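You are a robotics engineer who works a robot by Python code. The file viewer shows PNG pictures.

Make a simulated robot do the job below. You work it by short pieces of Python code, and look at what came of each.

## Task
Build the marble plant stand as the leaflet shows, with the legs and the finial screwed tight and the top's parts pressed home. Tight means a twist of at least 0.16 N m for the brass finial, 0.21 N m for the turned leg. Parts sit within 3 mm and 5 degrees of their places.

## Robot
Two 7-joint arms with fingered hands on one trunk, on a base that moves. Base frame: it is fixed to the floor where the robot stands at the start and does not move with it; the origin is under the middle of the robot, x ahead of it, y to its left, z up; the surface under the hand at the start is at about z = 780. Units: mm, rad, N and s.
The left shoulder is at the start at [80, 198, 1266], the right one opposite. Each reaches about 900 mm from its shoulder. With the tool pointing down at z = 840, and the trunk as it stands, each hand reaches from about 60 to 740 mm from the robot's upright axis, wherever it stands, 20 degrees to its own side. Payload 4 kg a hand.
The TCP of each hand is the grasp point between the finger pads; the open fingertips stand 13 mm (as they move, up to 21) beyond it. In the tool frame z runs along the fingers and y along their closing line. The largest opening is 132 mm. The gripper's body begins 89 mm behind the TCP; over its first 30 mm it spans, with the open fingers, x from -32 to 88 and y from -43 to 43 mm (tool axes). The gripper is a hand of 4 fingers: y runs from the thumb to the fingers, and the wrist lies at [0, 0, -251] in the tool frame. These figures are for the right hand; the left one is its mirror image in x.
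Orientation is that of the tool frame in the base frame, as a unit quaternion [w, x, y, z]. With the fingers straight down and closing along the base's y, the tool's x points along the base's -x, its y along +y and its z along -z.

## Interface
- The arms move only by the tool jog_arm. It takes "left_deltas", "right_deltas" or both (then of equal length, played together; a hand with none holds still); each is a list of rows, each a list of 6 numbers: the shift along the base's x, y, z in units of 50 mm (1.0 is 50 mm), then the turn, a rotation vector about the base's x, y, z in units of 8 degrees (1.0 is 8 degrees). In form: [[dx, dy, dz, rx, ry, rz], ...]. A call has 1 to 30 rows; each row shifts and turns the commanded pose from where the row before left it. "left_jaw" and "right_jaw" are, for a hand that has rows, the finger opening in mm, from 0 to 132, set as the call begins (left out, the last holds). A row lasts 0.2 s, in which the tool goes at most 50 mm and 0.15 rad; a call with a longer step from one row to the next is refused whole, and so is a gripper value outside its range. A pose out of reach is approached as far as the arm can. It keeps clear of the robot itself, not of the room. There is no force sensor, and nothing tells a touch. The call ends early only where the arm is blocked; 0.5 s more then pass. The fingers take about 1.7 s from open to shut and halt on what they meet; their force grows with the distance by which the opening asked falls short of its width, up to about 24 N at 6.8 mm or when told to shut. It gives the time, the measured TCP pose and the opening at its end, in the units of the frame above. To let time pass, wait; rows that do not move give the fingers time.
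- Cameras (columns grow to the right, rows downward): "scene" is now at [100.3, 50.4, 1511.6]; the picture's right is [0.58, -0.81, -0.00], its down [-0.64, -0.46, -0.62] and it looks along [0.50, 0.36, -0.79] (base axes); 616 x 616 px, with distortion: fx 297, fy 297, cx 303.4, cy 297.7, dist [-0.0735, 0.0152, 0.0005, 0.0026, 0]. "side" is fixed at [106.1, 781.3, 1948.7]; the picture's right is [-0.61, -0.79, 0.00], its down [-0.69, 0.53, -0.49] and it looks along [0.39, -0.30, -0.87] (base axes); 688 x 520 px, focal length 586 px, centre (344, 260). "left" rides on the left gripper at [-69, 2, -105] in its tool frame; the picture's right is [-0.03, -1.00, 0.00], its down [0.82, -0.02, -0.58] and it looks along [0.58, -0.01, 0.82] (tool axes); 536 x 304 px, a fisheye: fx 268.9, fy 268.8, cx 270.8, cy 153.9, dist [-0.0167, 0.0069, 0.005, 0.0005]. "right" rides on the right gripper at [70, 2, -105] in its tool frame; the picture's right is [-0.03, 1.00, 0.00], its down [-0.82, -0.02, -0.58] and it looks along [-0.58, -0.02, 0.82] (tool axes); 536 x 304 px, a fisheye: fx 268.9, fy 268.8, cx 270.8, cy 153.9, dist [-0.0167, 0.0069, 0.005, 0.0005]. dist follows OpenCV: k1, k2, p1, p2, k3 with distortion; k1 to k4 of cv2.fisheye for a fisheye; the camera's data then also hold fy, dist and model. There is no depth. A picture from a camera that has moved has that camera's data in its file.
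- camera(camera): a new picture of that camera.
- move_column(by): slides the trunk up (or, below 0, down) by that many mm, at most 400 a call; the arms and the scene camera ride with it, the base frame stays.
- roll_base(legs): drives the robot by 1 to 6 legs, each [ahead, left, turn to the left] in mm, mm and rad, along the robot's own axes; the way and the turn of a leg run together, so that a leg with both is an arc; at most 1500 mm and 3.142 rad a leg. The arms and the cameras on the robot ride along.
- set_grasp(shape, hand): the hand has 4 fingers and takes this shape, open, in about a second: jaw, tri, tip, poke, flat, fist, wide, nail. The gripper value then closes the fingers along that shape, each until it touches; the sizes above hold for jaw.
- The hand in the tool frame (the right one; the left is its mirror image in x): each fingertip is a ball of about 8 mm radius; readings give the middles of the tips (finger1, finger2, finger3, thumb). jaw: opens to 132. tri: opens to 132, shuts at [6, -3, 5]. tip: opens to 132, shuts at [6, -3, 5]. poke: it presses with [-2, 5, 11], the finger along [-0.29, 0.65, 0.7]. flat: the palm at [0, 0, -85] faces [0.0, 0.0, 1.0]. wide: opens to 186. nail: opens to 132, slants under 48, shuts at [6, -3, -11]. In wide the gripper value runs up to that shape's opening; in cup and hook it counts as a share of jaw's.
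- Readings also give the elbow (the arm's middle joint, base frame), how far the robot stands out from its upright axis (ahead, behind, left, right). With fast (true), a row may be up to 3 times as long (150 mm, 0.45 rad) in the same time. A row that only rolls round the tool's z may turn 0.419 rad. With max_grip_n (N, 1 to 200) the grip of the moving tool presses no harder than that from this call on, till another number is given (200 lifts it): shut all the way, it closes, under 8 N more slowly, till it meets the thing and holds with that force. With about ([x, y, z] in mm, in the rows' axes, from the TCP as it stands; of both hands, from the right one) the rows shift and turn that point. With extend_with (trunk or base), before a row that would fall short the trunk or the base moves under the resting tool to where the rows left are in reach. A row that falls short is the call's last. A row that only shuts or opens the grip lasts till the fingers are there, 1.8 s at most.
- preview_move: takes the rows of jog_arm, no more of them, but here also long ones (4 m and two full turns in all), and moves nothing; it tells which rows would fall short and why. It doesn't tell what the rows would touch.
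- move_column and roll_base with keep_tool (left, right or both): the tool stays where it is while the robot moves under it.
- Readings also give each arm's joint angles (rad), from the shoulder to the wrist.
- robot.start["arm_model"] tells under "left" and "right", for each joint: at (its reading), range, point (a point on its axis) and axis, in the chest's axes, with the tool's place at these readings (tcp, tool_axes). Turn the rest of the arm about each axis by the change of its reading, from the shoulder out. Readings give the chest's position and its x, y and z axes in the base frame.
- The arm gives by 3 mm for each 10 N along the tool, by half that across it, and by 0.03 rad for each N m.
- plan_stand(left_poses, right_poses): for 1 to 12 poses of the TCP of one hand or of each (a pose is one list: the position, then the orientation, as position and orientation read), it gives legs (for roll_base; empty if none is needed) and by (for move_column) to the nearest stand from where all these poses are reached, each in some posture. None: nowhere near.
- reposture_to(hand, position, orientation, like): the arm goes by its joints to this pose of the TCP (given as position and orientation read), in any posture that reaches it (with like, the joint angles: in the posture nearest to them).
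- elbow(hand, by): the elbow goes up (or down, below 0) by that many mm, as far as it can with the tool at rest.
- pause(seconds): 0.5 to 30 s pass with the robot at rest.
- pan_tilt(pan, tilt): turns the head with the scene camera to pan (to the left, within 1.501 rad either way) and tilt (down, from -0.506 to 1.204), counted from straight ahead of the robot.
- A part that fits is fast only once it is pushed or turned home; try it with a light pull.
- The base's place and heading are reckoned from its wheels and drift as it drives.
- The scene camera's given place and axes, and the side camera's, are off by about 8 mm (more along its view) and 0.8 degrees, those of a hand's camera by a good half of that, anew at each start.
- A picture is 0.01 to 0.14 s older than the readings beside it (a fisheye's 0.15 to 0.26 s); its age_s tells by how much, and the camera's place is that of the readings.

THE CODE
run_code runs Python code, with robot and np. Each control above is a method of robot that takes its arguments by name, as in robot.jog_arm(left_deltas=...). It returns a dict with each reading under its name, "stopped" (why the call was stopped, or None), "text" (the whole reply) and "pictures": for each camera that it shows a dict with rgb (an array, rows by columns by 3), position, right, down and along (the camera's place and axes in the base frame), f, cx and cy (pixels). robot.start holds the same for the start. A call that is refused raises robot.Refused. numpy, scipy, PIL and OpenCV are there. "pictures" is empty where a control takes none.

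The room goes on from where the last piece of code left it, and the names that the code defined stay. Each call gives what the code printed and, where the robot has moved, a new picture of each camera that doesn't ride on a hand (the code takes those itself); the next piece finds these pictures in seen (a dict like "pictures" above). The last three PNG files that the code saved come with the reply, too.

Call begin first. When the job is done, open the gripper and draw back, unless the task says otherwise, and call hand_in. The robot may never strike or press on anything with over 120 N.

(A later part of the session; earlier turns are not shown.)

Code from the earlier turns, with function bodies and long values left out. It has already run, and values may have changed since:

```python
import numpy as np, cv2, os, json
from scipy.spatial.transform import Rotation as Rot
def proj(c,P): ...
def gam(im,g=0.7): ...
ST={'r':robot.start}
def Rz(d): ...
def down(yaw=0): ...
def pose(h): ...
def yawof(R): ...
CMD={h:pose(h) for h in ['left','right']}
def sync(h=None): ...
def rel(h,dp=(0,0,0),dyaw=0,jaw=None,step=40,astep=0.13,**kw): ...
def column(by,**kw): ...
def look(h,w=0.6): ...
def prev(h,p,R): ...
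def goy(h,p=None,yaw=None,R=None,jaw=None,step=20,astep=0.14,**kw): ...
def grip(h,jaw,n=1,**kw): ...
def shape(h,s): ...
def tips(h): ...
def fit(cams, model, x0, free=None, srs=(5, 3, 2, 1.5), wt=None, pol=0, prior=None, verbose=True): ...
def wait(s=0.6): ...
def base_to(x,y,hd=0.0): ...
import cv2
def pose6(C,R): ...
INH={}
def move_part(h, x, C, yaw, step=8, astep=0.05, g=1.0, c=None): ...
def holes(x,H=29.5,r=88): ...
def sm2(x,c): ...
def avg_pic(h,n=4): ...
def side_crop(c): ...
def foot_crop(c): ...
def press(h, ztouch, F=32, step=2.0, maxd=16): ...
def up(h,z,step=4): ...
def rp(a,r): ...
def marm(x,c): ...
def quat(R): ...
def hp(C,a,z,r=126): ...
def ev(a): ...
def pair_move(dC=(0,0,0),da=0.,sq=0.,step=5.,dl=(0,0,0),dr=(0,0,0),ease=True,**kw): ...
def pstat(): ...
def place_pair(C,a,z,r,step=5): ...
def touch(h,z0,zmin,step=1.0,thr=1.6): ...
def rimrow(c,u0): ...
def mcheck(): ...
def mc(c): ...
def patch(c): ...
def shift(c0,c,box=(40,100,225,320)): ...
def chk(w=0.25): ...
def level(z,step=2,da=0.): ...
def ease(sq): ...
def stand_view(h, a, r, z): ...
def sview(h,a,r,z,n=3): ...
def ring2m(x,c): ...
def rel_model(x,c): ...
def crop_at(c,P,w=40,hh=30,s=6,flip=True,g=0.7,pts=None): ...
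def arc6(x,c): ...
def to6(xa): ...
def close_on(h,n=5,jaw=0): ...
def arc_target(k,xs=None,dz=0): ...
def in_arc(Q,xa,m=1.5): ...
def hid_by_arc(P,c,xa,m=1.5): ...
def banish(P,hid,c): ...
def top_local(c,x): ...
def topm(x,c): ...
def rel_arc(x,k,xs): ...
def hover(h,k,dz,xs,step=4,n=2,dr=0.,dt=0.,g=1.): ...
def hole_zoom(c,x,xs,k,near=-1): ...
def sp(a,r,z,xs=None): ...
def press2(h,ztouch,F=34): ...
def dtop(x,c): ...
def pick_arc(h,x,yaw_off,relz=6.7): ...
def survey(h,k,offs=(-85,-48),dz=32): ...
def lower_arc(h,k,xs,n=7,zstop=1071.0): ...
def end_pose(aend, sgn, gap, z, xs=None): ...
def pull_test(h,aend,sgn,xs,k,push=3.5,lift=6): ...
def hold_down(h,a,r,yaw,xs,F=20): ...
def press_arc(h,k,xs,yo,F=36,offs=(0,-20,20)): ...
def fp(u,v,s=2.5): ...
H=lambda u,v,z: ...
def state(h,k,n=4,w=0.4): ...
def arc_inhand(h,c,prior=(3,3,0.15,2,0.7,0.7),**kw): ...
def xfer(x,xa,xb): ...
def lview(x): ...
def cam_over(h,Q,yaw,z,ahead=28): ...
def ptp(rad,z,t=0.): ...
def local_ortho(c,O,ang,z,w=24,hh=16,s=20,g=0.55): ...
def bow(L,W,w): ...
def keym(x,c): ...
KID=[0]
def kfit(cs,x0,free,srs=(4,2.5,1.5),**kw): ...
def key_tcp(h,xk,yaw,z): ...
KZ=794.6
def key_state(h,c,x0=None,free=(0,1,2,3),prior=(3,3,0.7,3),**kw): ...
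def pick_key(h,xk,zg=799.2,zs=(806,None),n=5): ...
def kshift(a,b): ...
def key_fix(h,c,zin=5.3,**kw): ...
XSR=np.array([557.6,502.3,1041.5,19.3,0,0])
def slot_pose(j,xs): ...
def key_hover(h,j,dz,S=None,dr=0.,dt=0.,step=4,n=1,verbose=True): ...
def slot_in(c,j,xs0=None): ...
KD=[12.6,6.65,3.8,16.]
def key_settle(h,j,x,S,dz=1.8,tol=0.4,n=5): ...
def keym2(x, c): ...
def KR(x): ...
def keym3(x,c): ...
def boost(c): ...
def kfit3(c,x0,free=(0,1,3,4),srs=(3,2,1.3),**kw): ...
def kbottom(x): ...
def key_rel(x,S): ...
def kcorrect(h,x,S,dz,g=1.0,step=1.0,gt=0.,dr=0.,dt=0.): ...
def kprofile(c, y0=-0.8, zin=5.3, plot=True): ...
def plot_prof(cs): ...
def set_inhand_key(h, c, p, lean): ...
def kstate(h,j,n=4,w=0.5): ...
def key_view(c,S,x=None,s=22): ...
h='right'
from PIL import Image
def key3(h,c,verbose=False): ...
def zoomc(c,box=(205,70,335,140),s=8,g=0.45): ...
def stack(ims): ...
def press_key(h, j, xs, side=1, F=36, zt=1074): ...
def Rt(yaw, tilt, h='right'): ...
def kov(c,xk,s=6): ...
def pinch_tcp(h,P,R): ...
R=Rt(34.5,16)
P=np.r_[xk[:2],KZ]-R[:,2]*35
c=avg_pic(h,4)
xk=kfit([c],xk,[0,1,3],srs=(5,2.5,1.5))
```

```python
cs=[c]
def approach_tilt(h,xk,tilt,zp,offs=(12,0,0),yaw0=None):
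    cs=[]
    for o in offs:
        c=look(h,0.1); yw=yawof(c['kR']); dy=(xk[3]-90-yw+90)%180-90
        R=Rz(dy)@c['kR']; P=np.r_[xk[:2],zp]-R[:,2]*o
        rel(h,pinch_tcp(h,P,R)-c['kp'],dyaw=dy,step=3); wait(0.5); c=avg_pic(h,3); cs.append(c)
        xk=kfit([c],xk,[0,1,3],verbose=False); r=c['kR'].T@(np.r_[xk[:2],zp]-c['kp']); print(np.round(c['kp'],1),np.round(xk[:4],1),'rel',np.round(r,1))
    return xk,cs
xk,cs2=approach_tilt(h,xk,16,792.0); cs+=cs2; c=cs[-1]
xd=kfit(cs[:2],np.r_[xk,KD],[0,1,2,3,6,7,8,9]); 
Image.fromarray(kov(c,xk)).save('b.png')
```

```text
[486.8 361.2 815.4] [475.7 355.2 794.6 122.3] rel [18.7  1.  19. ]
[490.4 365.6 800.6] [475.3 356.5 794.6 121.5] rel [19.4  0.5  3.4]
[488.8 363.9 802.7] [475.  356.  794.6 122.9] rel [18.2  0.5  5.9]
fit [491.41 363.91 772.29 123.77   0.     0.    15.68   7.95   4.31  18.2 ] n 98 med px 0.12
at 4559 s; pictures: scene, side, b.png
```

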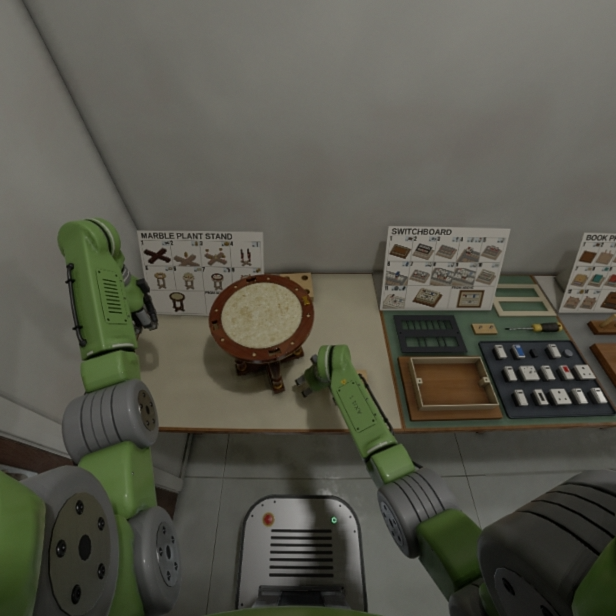

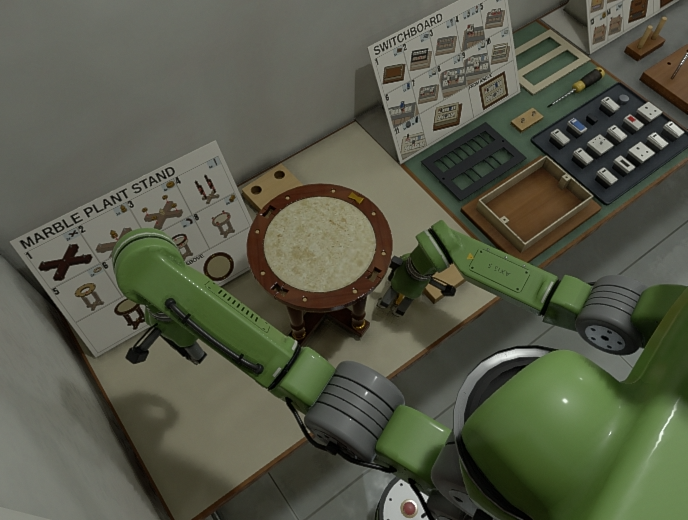

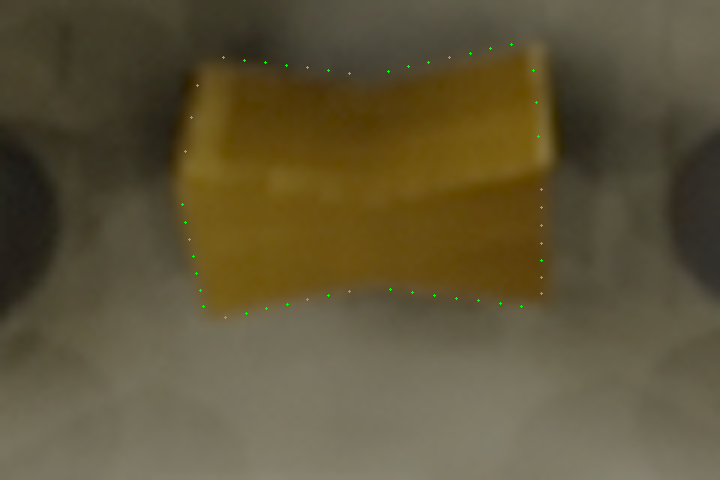

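```python
print(close_on(h,5,17)); c1=avg_pic(h,2)
rel(h,-c['kR'][:,2]*15,step=3); wait(0.8); c2=avg_pic(h,2); print(c2['kp'],ST['r'][h+'_width'])
Image.fromarray(stack([zoomc(k,(195,60,325,130),s=6,g=0.6) for k in (c1,c2)])).save('b.png')
```

```text
[20.2, 19.8, 19.8]
[485.13 362.03 817.81] 19.8
at 4563 s; pictures: scene, side, b.png
```

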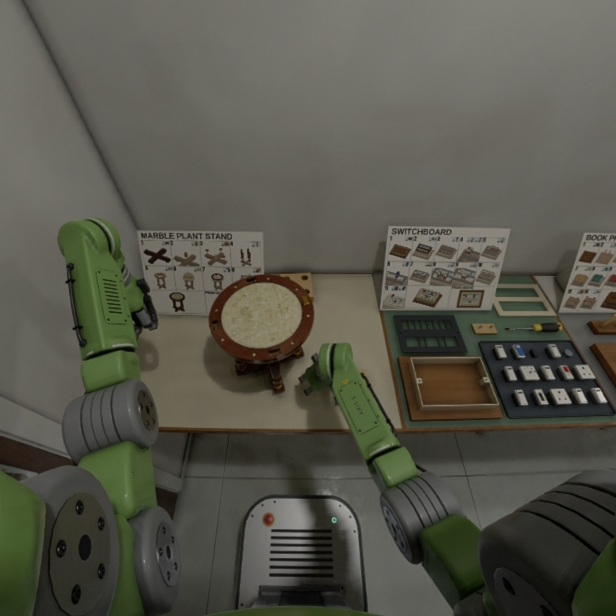

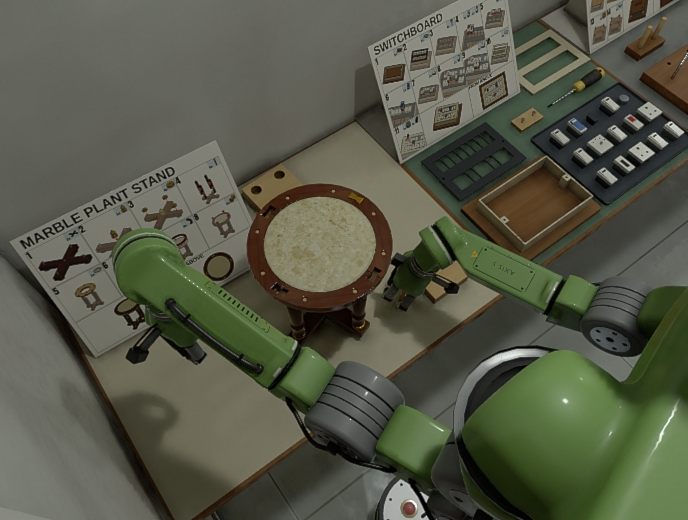

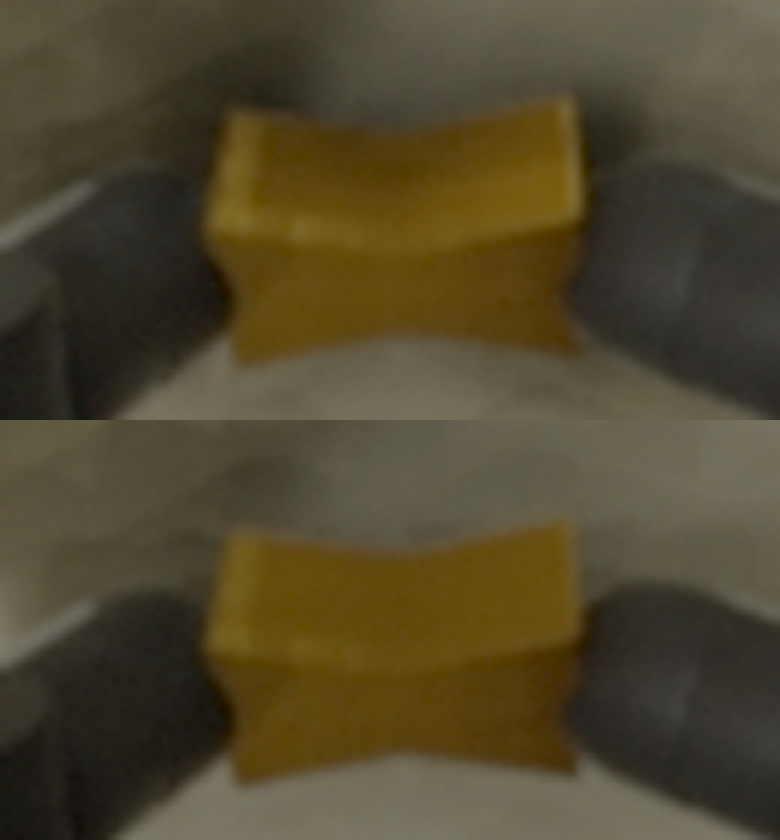

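```python
tilt_now=c['kR']; 
rel(h,-c['kR'][:,2]*35,step=8)
goy(h,[490,300,860],step=12); goy(h,[582,241,850],R=Rt(19.3,16),step=12)
c=look(h); rel(h,[0,0,808-c['kp'][2]],step=6); c=look(h); rel(h,[0,0,802.3-c['kp'][2]],step=1.5); c1=look(h); print(c1['kp'])
grip(h,42); c2=look(h); xk=np.r_[(c1['kp']+c1['kR']@[18.3,0,3])[:2],KZ,109.3,0,0]; xk=kfit([c2],xk,[0,1,3]); 
rel(h,[0,0,25],step=5)
goy(h,key_tcp(h,xk,xk[3]-90,822),xk[3]-90,step=6,astep=0.08); wait(0.4); c=avg_pic(h,3); xk=kfit([c],xk,[0,1,3])
Image.fromarray(stack([kov(c2,xk),kov(c,xk)])).save('b.png')
```

```text
[582.93 242.81 801.88]
fit [566.6  238.69 794.6  110.04   0.     0.  ] n 41 med px 0.16
fit [566.73 238.39 794.6  109.84   0.     0.  ] n 51 med px 0.19
at 4579 s; pictures: scene, side, b.png
```

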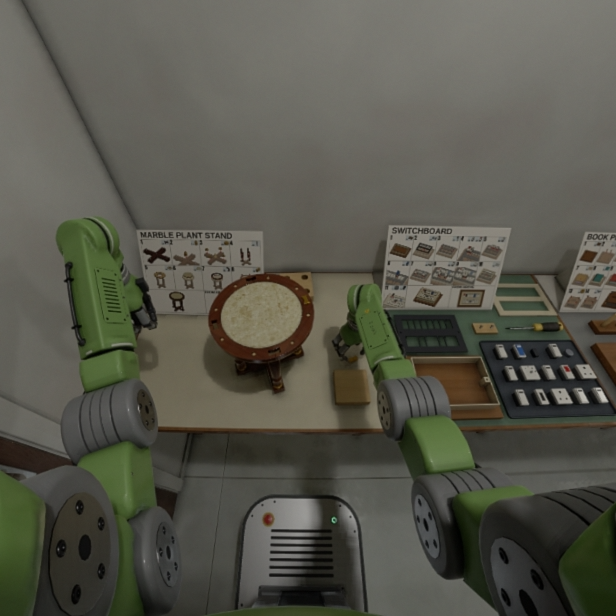

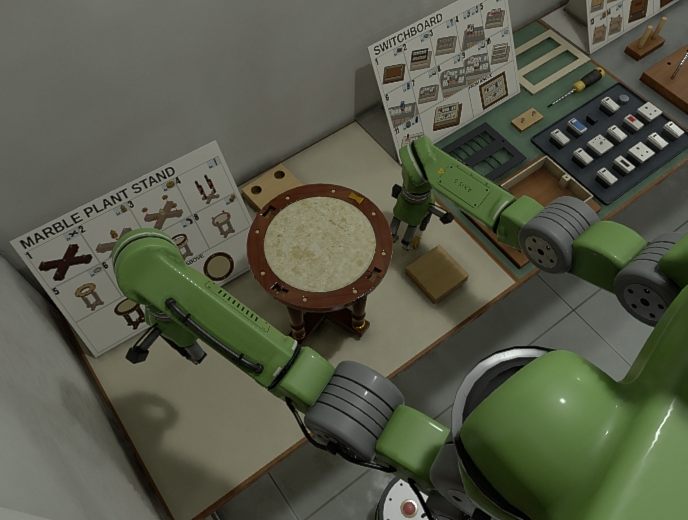

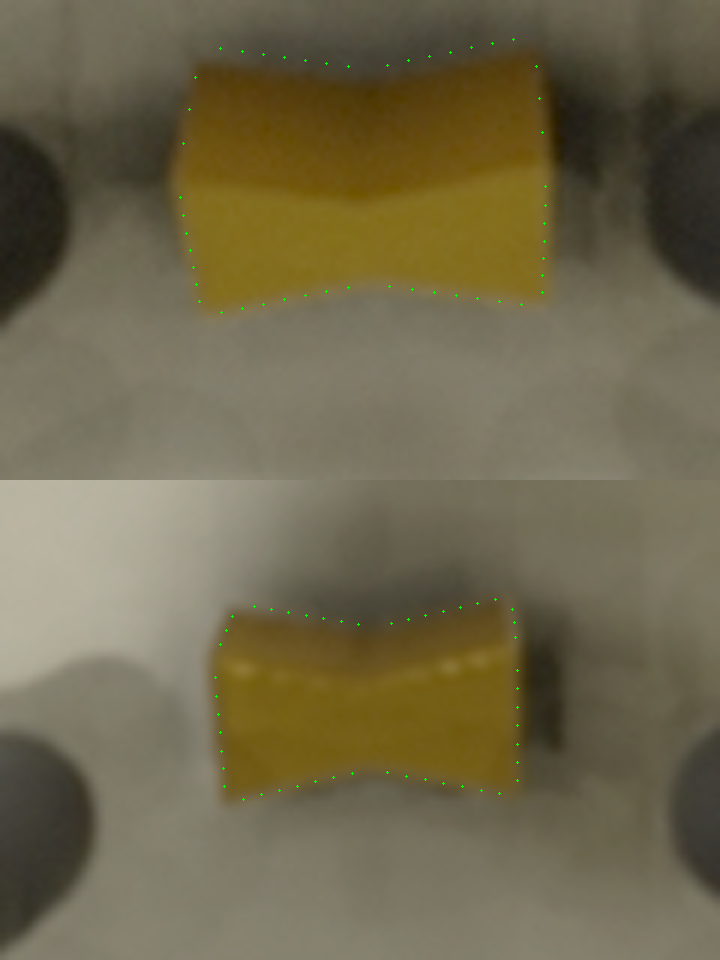

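```python
KD[:]=[12.9,6.6,3.7,15.0]
c,xk=pick_key(h,xk,zg=799.0)
Image.fromarray(kov(c,xk)).save('b.png'); print(xk, INH[h])
```

```text
[584.6 243.7 800.2] rel [18.79  1.12  4.43] yaw 0.4
[585.  246.4 797.7] rel [18.24  0.    4.45] yaw 0.3
[585.5 246.1 799. ] rel [18.94 -0.5   4.44] yaw 0.3
[18.7, 18.7, 18.7]
fit [566.84 239.8  795.95 110.01   0.     0.  ] n 33 med px 0.06
fit [565.83 238.6  808.71 110.57   0.08   0.12] n 34 med px 0.07
[584.6 244.9 811.7] [19.78  0.44  3.02] 18.7 [[17.8, 20.0, 6.2], [-18.0, 10.7, 2.3], [-17.8, -9.8, 2.7], [18.5, -18.1, 4.8]]
[565.83 238.6  808.71 110.57   0.08   0.12] (array([19.78,  0.44,  3.02]), array([[ 0.01,  1.  ,  0.  ],
       [ 1.  , -0.01, -0.01],
       [-0.01,  0.  , -1.  ]]))
at 4591 s; pictures: scene, side, b.png
```

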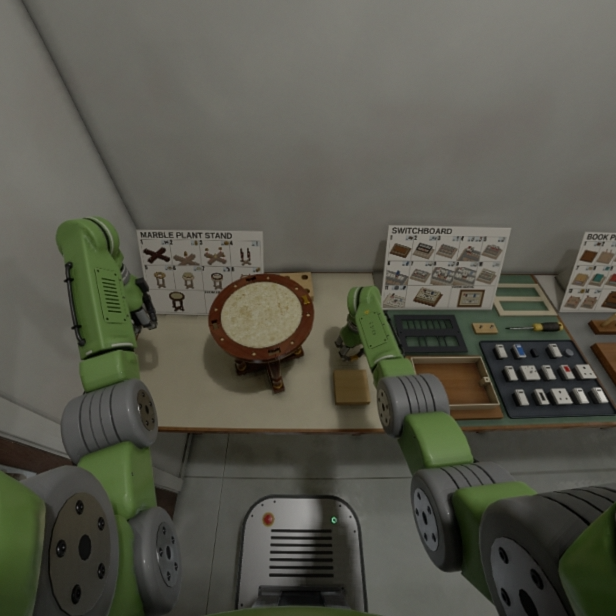

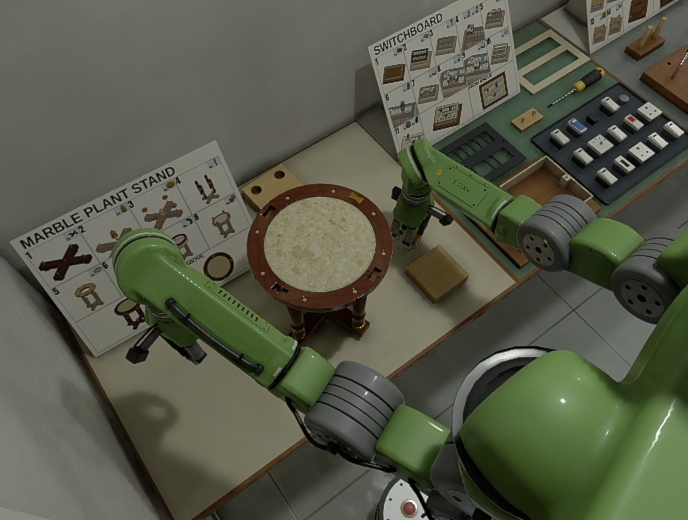

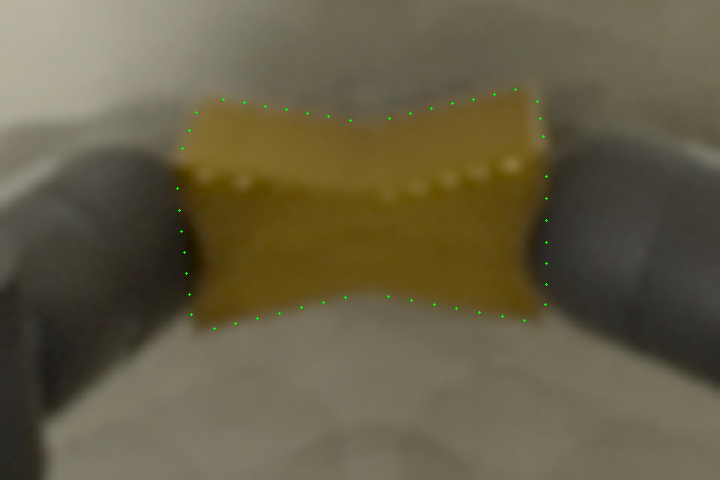

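```python
p,R_=INH[h]; INH[h]=(np.array([p[0]+(p[2]-4.4)*0.47,p[1],4.4]),R_); print(INH[h][0]); c_ref=c
j=180
goy(h,[560,230,1060],step=15); column(40); 
goy(h,[540,260,1105],19.3,step=12); goy(h,sp(180,97,1100),19.3,step=12)
wait(0.5); c=avg_pic(h,4); xs=fit([c],topm,XSR,free=[0,1,2,3],srs=(8,4,2.5,1.5),prior=(5,5,1,1)); print(c['kp'])
Image.fromarray(cv2.resize(gam(c['rgb'],0.6),None,fx=2,fy=2,interpolation=cv2.INTER_CUBIC)).save('a.png')
Image.fromarray(stack([zoomc(k,(195,65,325,135),s=6,g=0.6) for k in (c_ref,c)])).save('b.png')
```

```text
[19.13  0.44  4.4 ]
fit [ 556.82  502.21 1041.26   19.17    0.      0.  ] n 187 med px 0.35
[ 465.58  470.75 1098.17]
at 4602 s; pictures: scene, side, a.png, b.png
```

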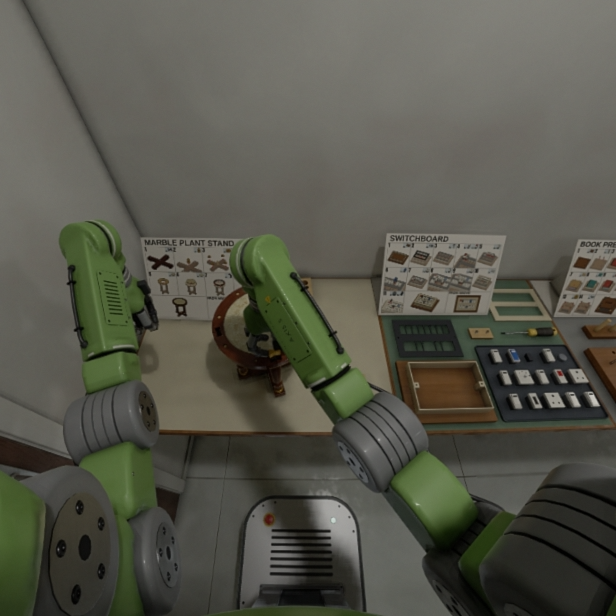

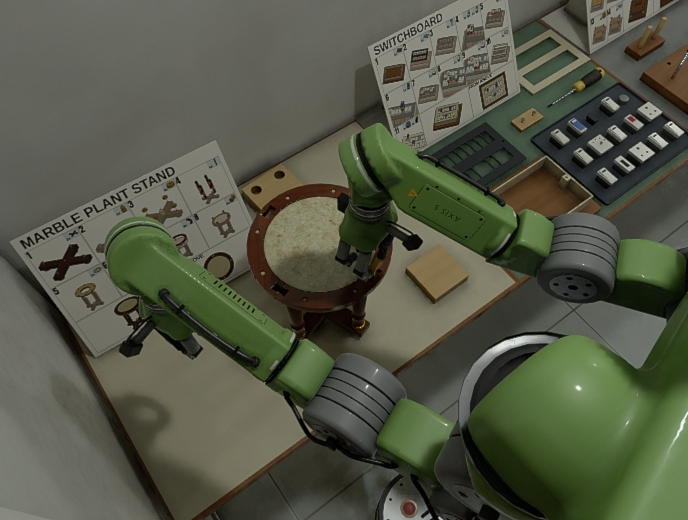

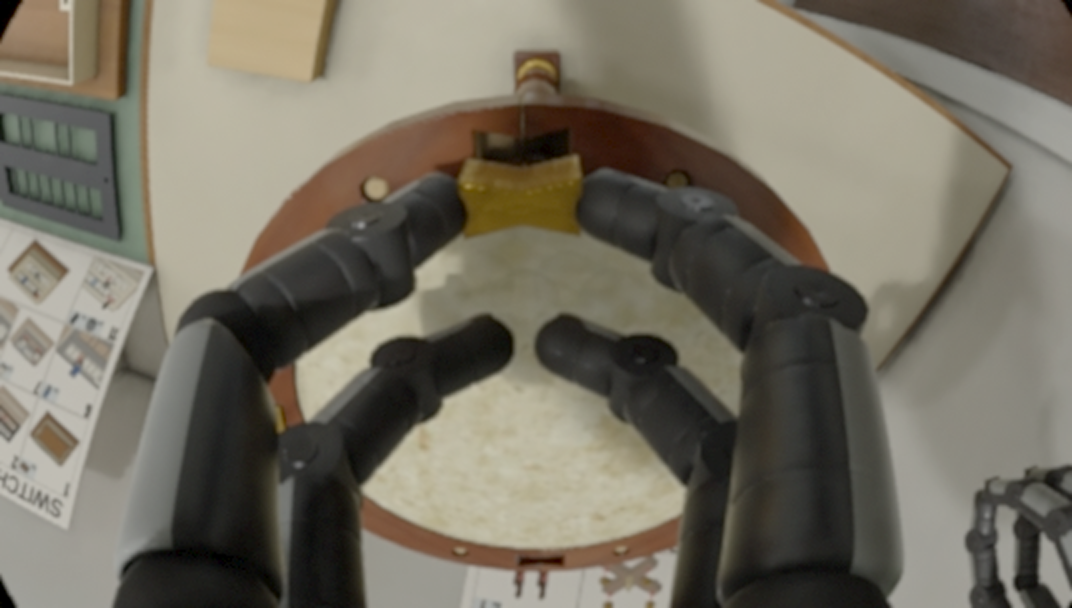

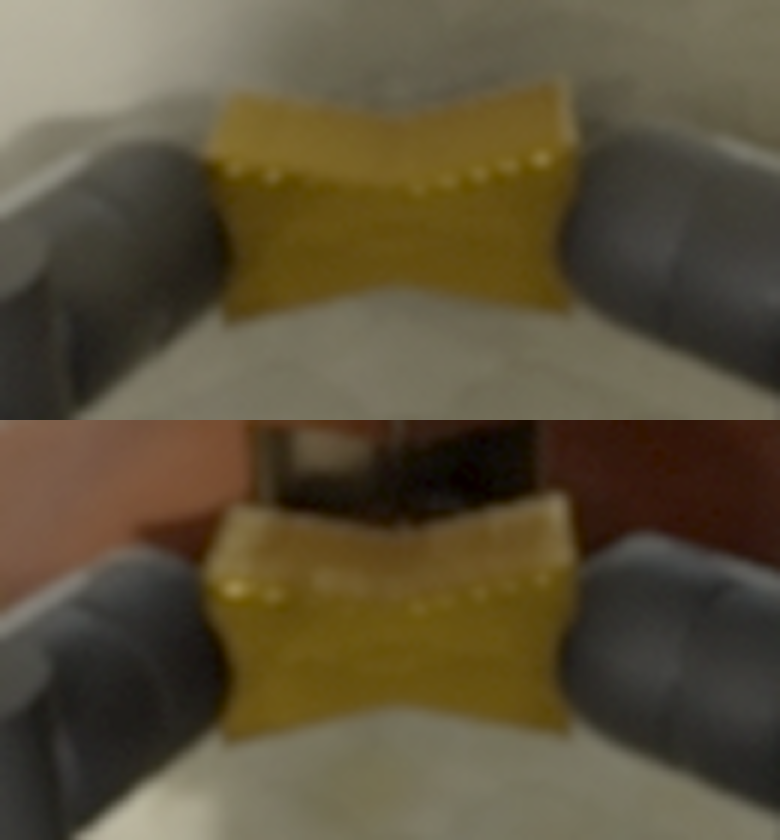

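```python
XSR=np.r_[(XSR[:4]+xs[:4])/2,XSR[4:]]
x=key3(h,c); S=slot_in(c,j); print(key_rel(x,S))
kcorrect(h,x,S,8,step=3); c,x,S=kstate(h,j); i1=key_view(c,S,x)
kcorrect(h,x,S,3.5,step=1.5); c,x,S=kstate(h,j,n=5); i2=key_view(c,S,x)
Image.fromarray(stack([i1,i2])).save('b.png'); Image.fromarray(zoomc(c,(195,55,325,135),g=0.55)).save('a.png')
```

```text
[ 0.52 -0.75 23.44  0.91  0.43]
[ 465.1  470.6 1083.6] cmd z 1084.6 bottom vs slot [r,t,dz,yaw,lean] [ 0.67 -0.56  8.36  0.22  0.24] inhand [19.1  0.4  4.4]
[ 467.   470.9 1078.5] cmd z 1079.7 bottom vs slot [r,t,dz,yaw,lean] [-0.43  0.41  3.77  0.61  0.18] inhand [19.1  0.4  4.4]
at 4606 s; pictures: scene, side, b.png, a.png
```

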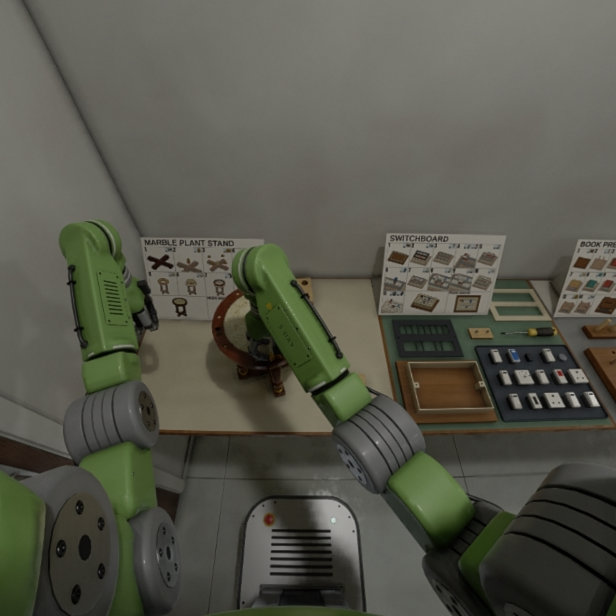

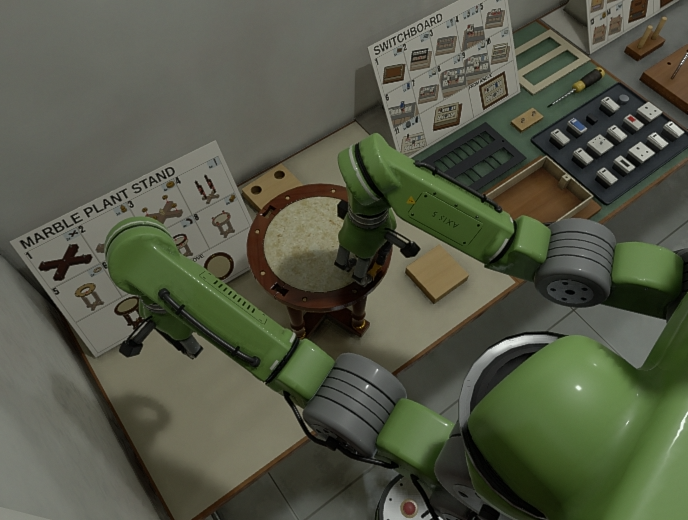

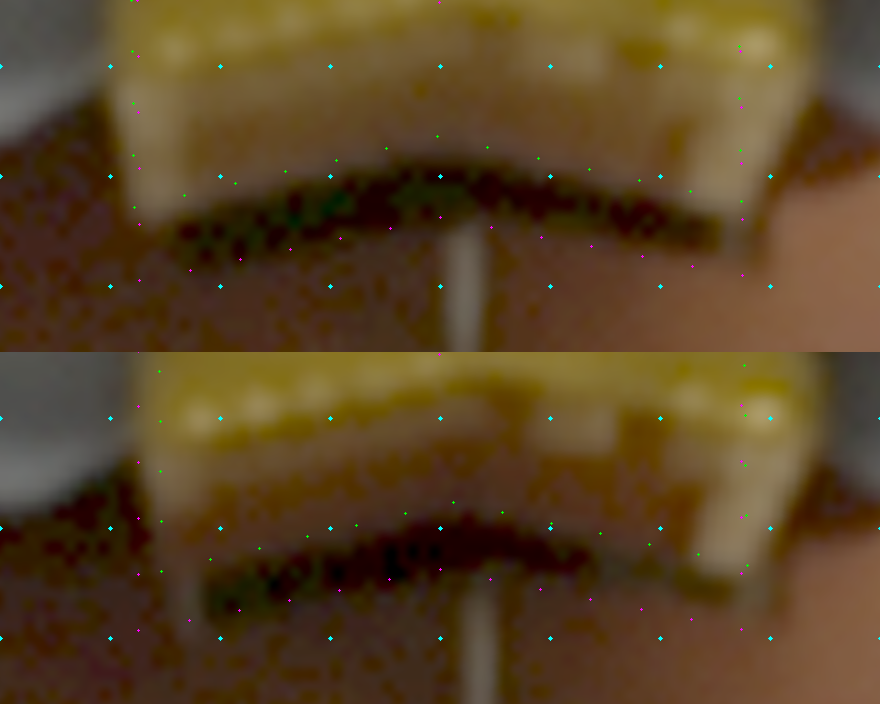

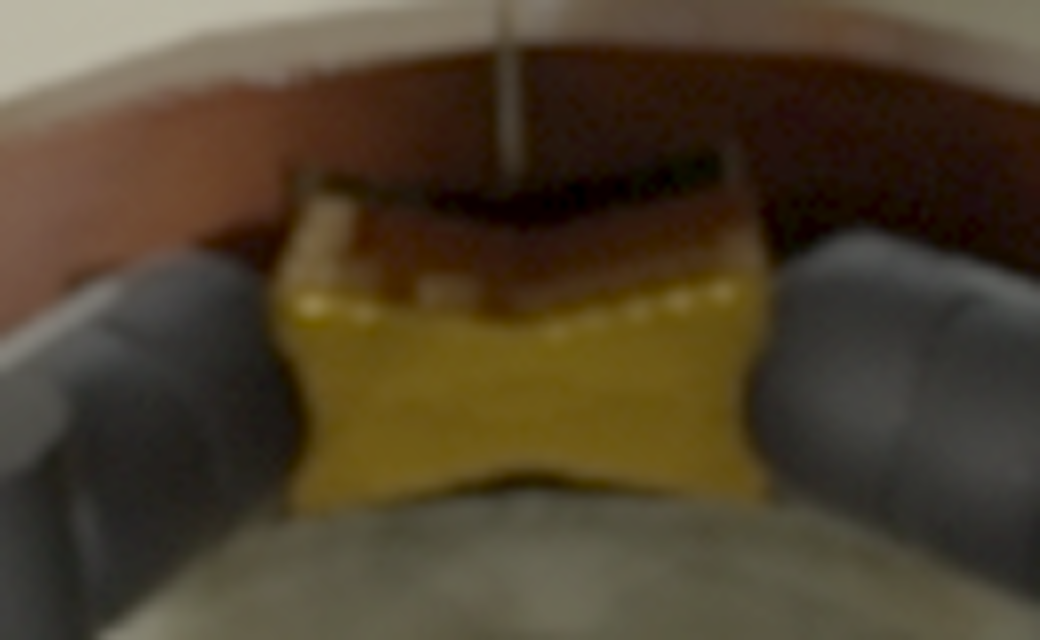

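```python
def trim(h,right,away,dz,dyaw=0,n=5,show=True):
    global c,x,S
    yw=yawof(CMD[h][1])+(-90 if h=='right' else 90); d=right*ev(yw)+away*ev(yw+90)+np.array([0,0,dz])
    v=CMD[h][1]@INH[h][0]; d=d-(Rz(dyaw)@v-v)
    rel(h,d,dyaw=dyaw,step=0.8,astep=0.02); c,x,S=kstate(h,j,n=n); return key_view(c,S,x)
i1=trim(h,0.95,0.3,-0.8)
Image.fromarray(i1).save('b.png'); Image.fromarray(zoomc(c,(195,55,325,135),g=0.55)).save('a.png')
```

```text
[ 467.   469.4 1078. ] cmd z 1078.9 bottom vs slot [r,t,dz,yaw,lean] [-0.32 -0.04  2.15 -0.31  0.28] inhand [19.1  0.4  4.4]
at 4607 s; pictures: scene, side, b.png, a.png
```

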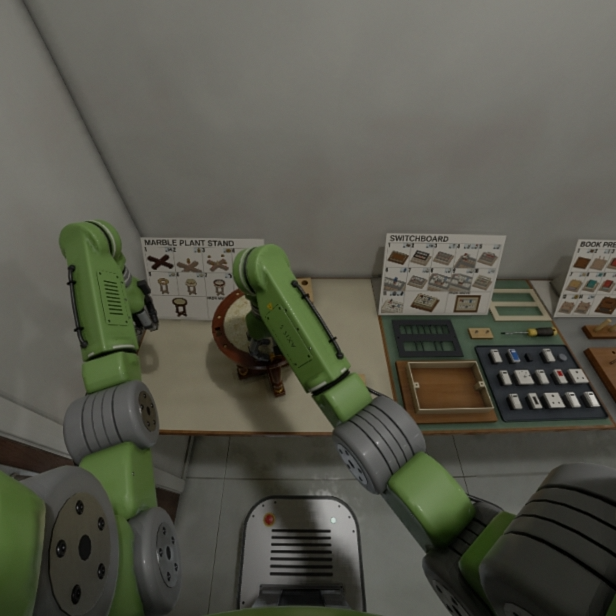

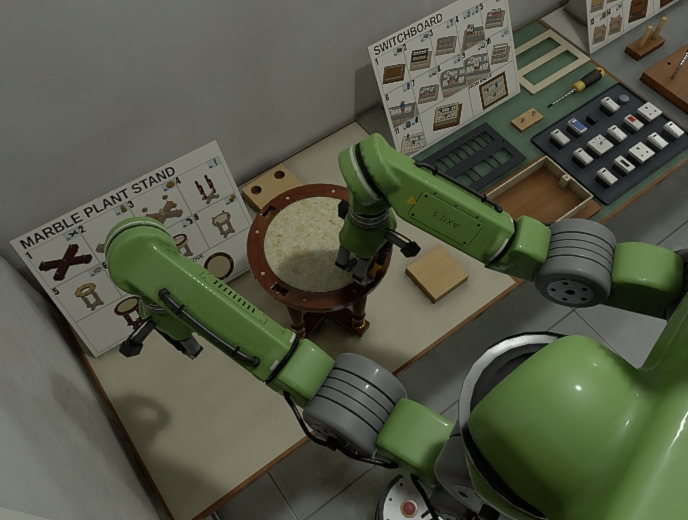

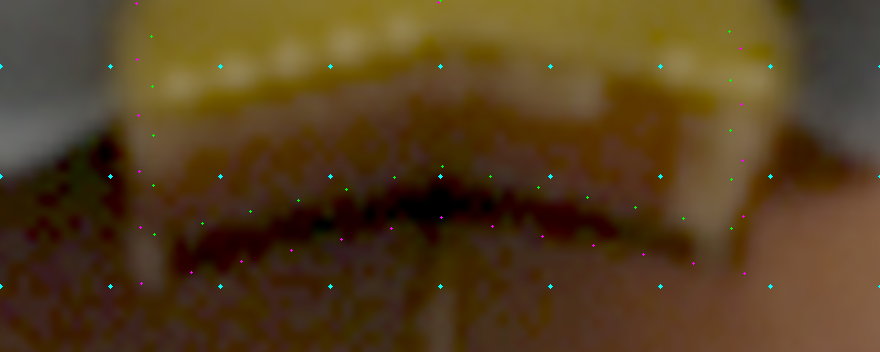

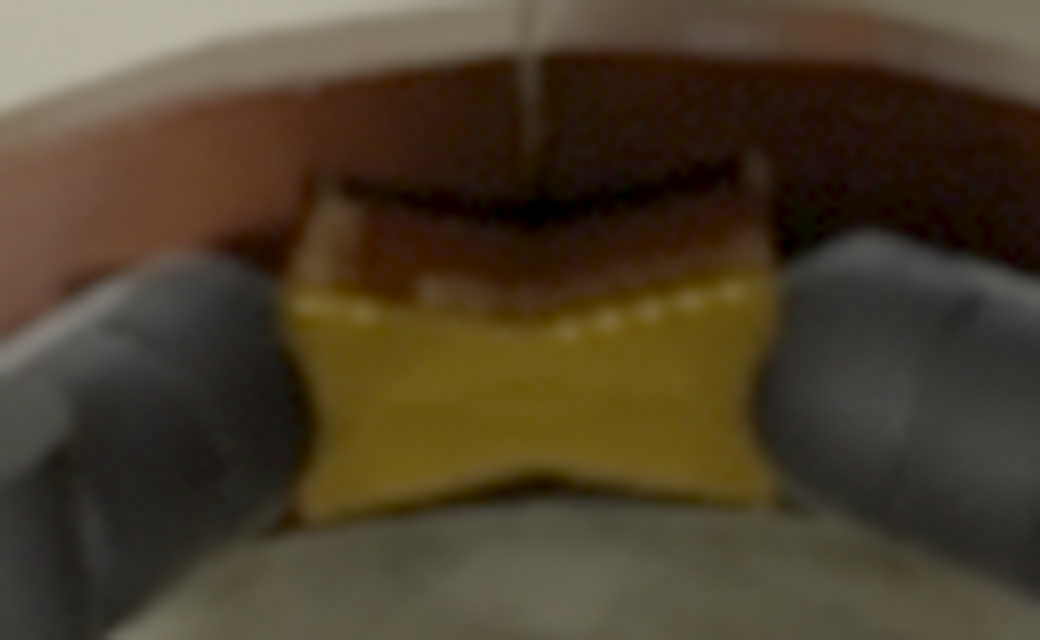

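```python
ims=[]
for i in range(2):
    trim(h,0,0.1,-1.8); ims.append(zoomc(c,(195,65,325,125),s=7,g=0.55))
Image.fromarray(stack(ims)).save('b.png')
```

```text
[ 466.2  469.9 1076.8] cmd z 1077.1 bottom vs slot [r,t,dz,yaw,lean] [0.35 1.22 1.28 0.53 0.28] inhand [19.1  0.4  4.4]
[ 466.4  468.3 1074.5] cmd z 1075.3 bottom vs slot [r,t,dz,yaw,lean] [ 0.04  0.1  -1.17 -0.38  0.26] inhand [19.1  0.4  4.4]
at 4610 s; pictures: scene, side, b.png
```

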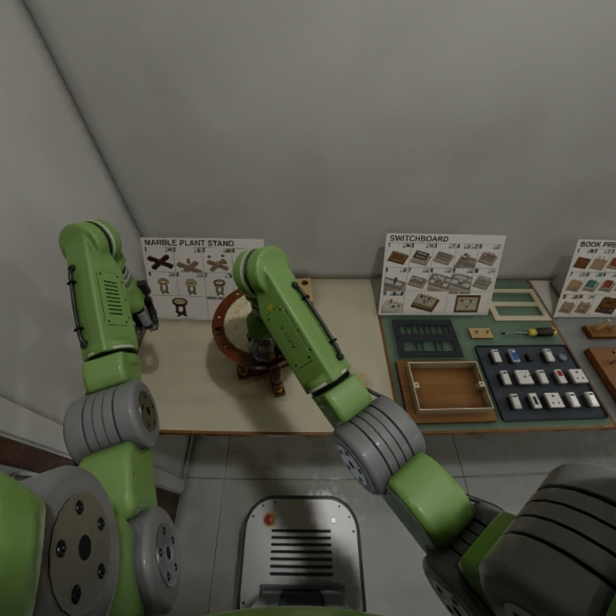

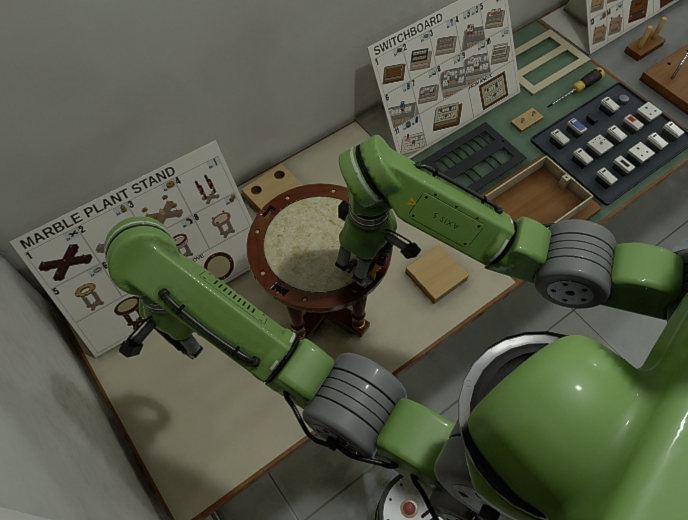

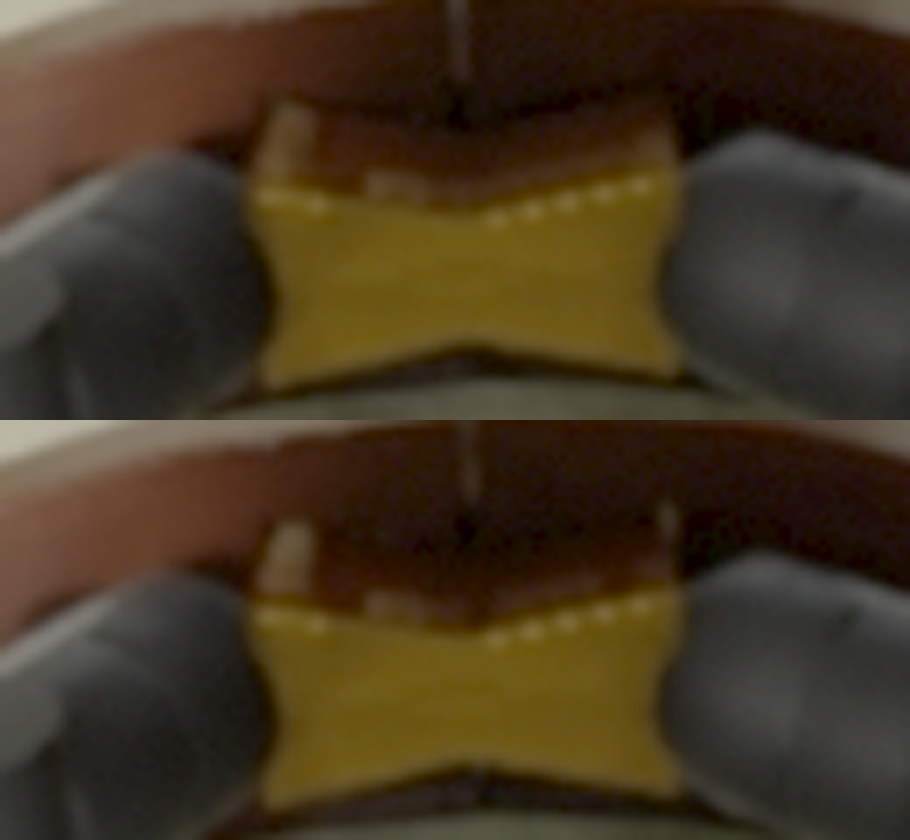

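```python
ims=[]
trim(h,0,0.1,-2.8); ims.append(zoomc(c,(195,65,325,125),s=7,g=0.55))
grip(h,34); wait(0.6); c=avg_pic(h,4); ims.append(zoomc(c,(195,65,325,125),s=7,g=0.55)); print(c['kp'],ST['r'][h+'_width'])
Image.fromarray(stack(ims)).save('b.png')
```

```text
[ 467.3  468.5 1072.1] cmd z 1072.5 bottom vs slot [r,t,dz,yaw,lean] [-0.4  -0.56 -3.25 -0.58  0.26] inhand [19.1  0.4  4.4]
[ 467.46  468.47 1071.97] 34.7
at 4613 s; pictures: scene, side, b.png
```

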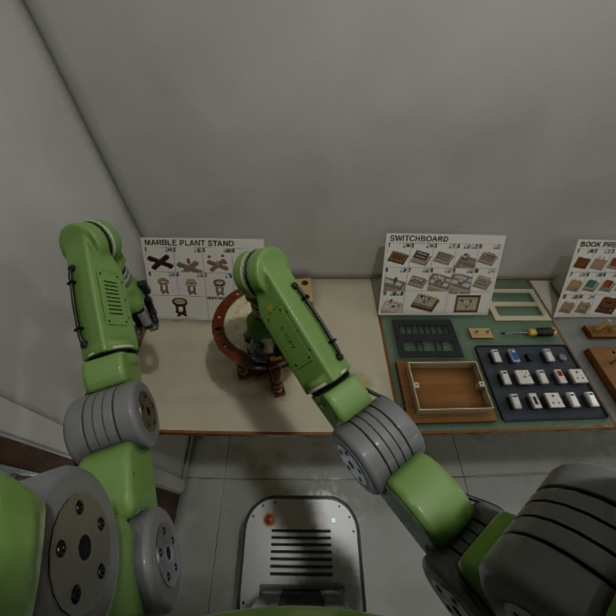

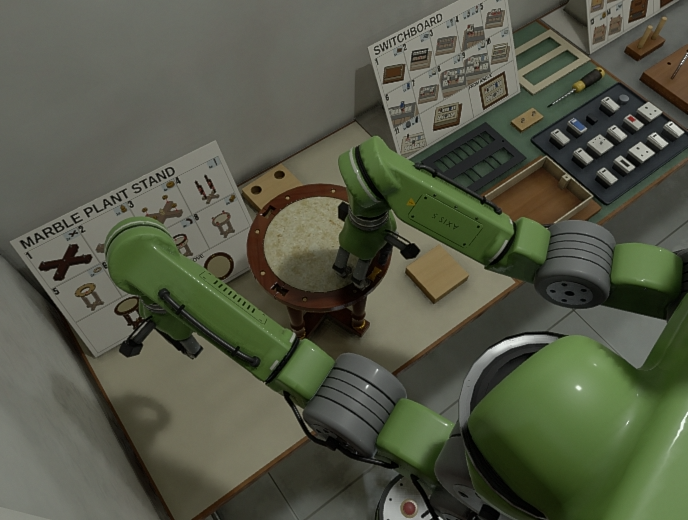

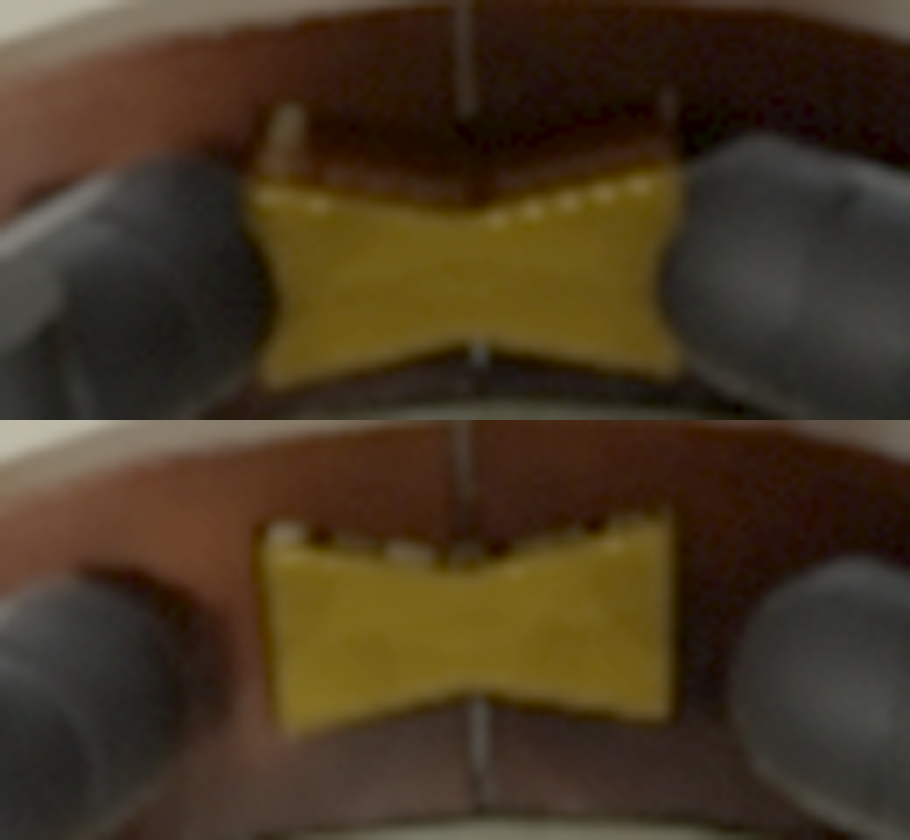

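```python
up(h,1088); grip(h,0,max_grip_n=8)
XSL=XSR.copy()
goy('left',[560,680,1110],70,step=20); hold_down('left',40,75,65,XSL,F=20)
def over_key(h,j,xs,side=1,z=1079):
    c=look(h,0.3); T=tips(h); sg=1 if h=='right' else -1
    pr=T[(T[:,0]*sg*side)>0].mean(0); P=c['kp']+c['kR']@pr; tgt=sp(j,115,P[2],xs); d=tgt-P
    rel(h,[d[0],d[1],z-c['kp'][2]],step=2)
def kpic(h,j,xs,away):
    # picture of the key from a fixed spot beside it
    sync(h); up(h,1082); P0=CMD[h][0].copy(); rel(h,away,step=5); wait(0.5); c=avg_pic(h,5); rel(h,-np.array(away),step=5)
    x_=fit([c],topm,xs,free=[0,1,2,3],prior=(2,2,0.5,0.5),verbose=False); S=slot_pose(j,x_)
    yw=yawof(c['kR'])+(-90 if h=='right' else 90)
    return local_ortho(c,S[:3],yw,S[2]+0.5,w=22,hh=16,s=10,g=0.55)
def drag_key(h,j,xs,d,ztouch=1073,F=4):
    over_key(h,j,xs,z=1078); c=look(h,0.3); rel(h,[0,0,ztouch-c['kp'][2]],step=1); c=look(h,0.3); e0=c['kp'][2]-CMD[h][0][2]; z0=c['kp'][2]
    for i in range(4):
        rel(h,[0,0,-1],step=1); c=look(h,0.3); f=(c['kp'][2]-CMD[h][0][2]-e0)*3.3
        if f>F-1: break
    rel(h,d,step=0.7); c2=look(h,0.3); print('z',round(z0,1),round(c['kp'][2],1),'f %.1f'%f,'moved',np.round(c2['kp']-c['kp'],1)); up(h,1082)
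away=14*ev(19.3)
over_key(h,180,XSR); k0=kpic(h,180,XSR,away)
drag_key(h,180,XSR,3.5*ev(19.3)); k1=kpic(h,180,XSR,away)
drag_key(h,180,XSR,-3.5*ev(19.3)); k2=kpic(h,180,XSR,away)
Image.fromarray(np.hstack([k0,k1,k2])).save('b.png')
```

```text
press left [(1070.8, 0), (1070.7, 9), (1070.7, 19)]
z 1075.1 1073.2 f 3.9 moved [ 1.   0.1 -0.5]
z 1073.6 1073.6 f 3.2 moved [-1.8 -1.2  0.4]
at 4656 s; pictures: scene, side, b.png
```

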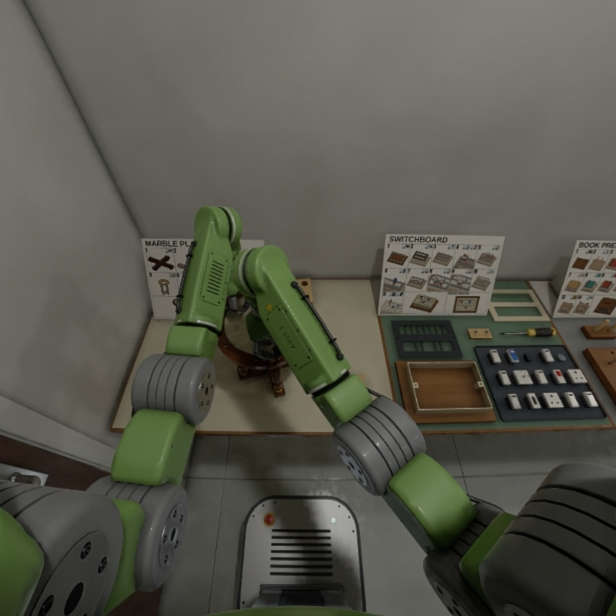

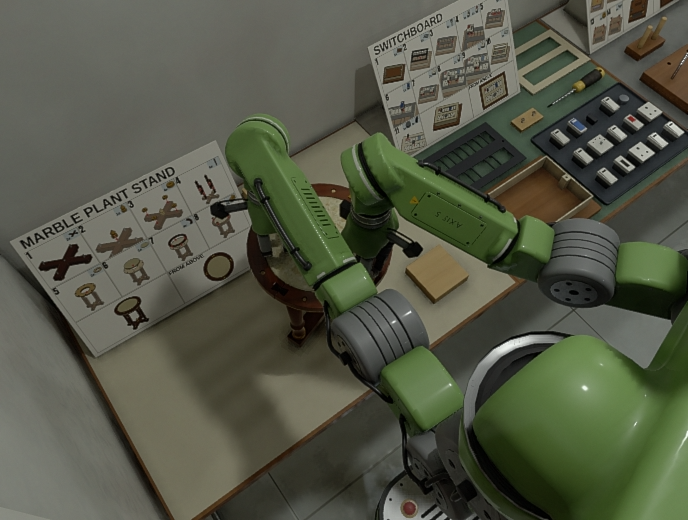

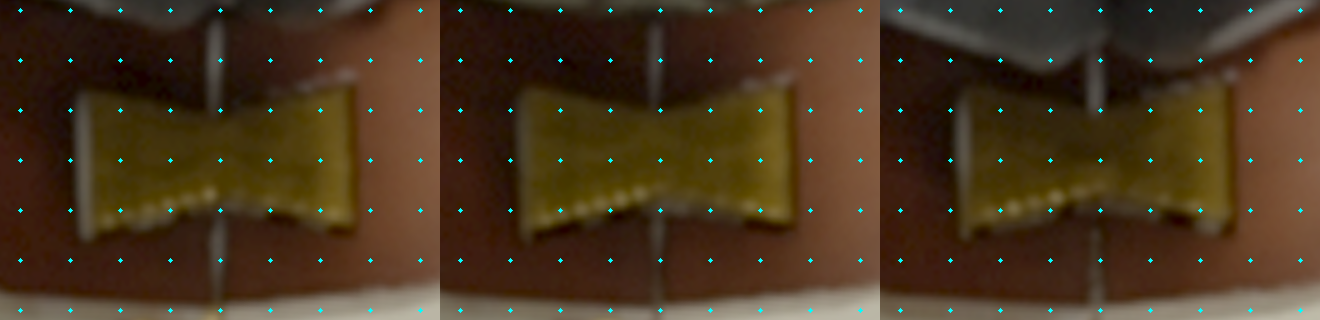

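```python
up(h,1100); shape(h,'nail'); grip(h,36,max_grip_n=5); wait(0.5); c=avg_pic(h,3); print(tips(h),c['kp'],ST['r'][h+'_width'])
Image.fromarray(cv2.resize(gam(c['rgb'],0.6),None,fx=2,fy=2,interpolation=cv2.INTER_CUBIC)).save('a.png')
```

```text
[[ 17.6  25.2 -11.3]
 [-17.8  26.3 -10.6]
 [-18.  -25.7 -11.2]
 [ 18.4 -25.6 -11.7]] [ 462.94  470.13 1099.52] 35.7
at 4662 s; pictures: scene, side, a.png
```

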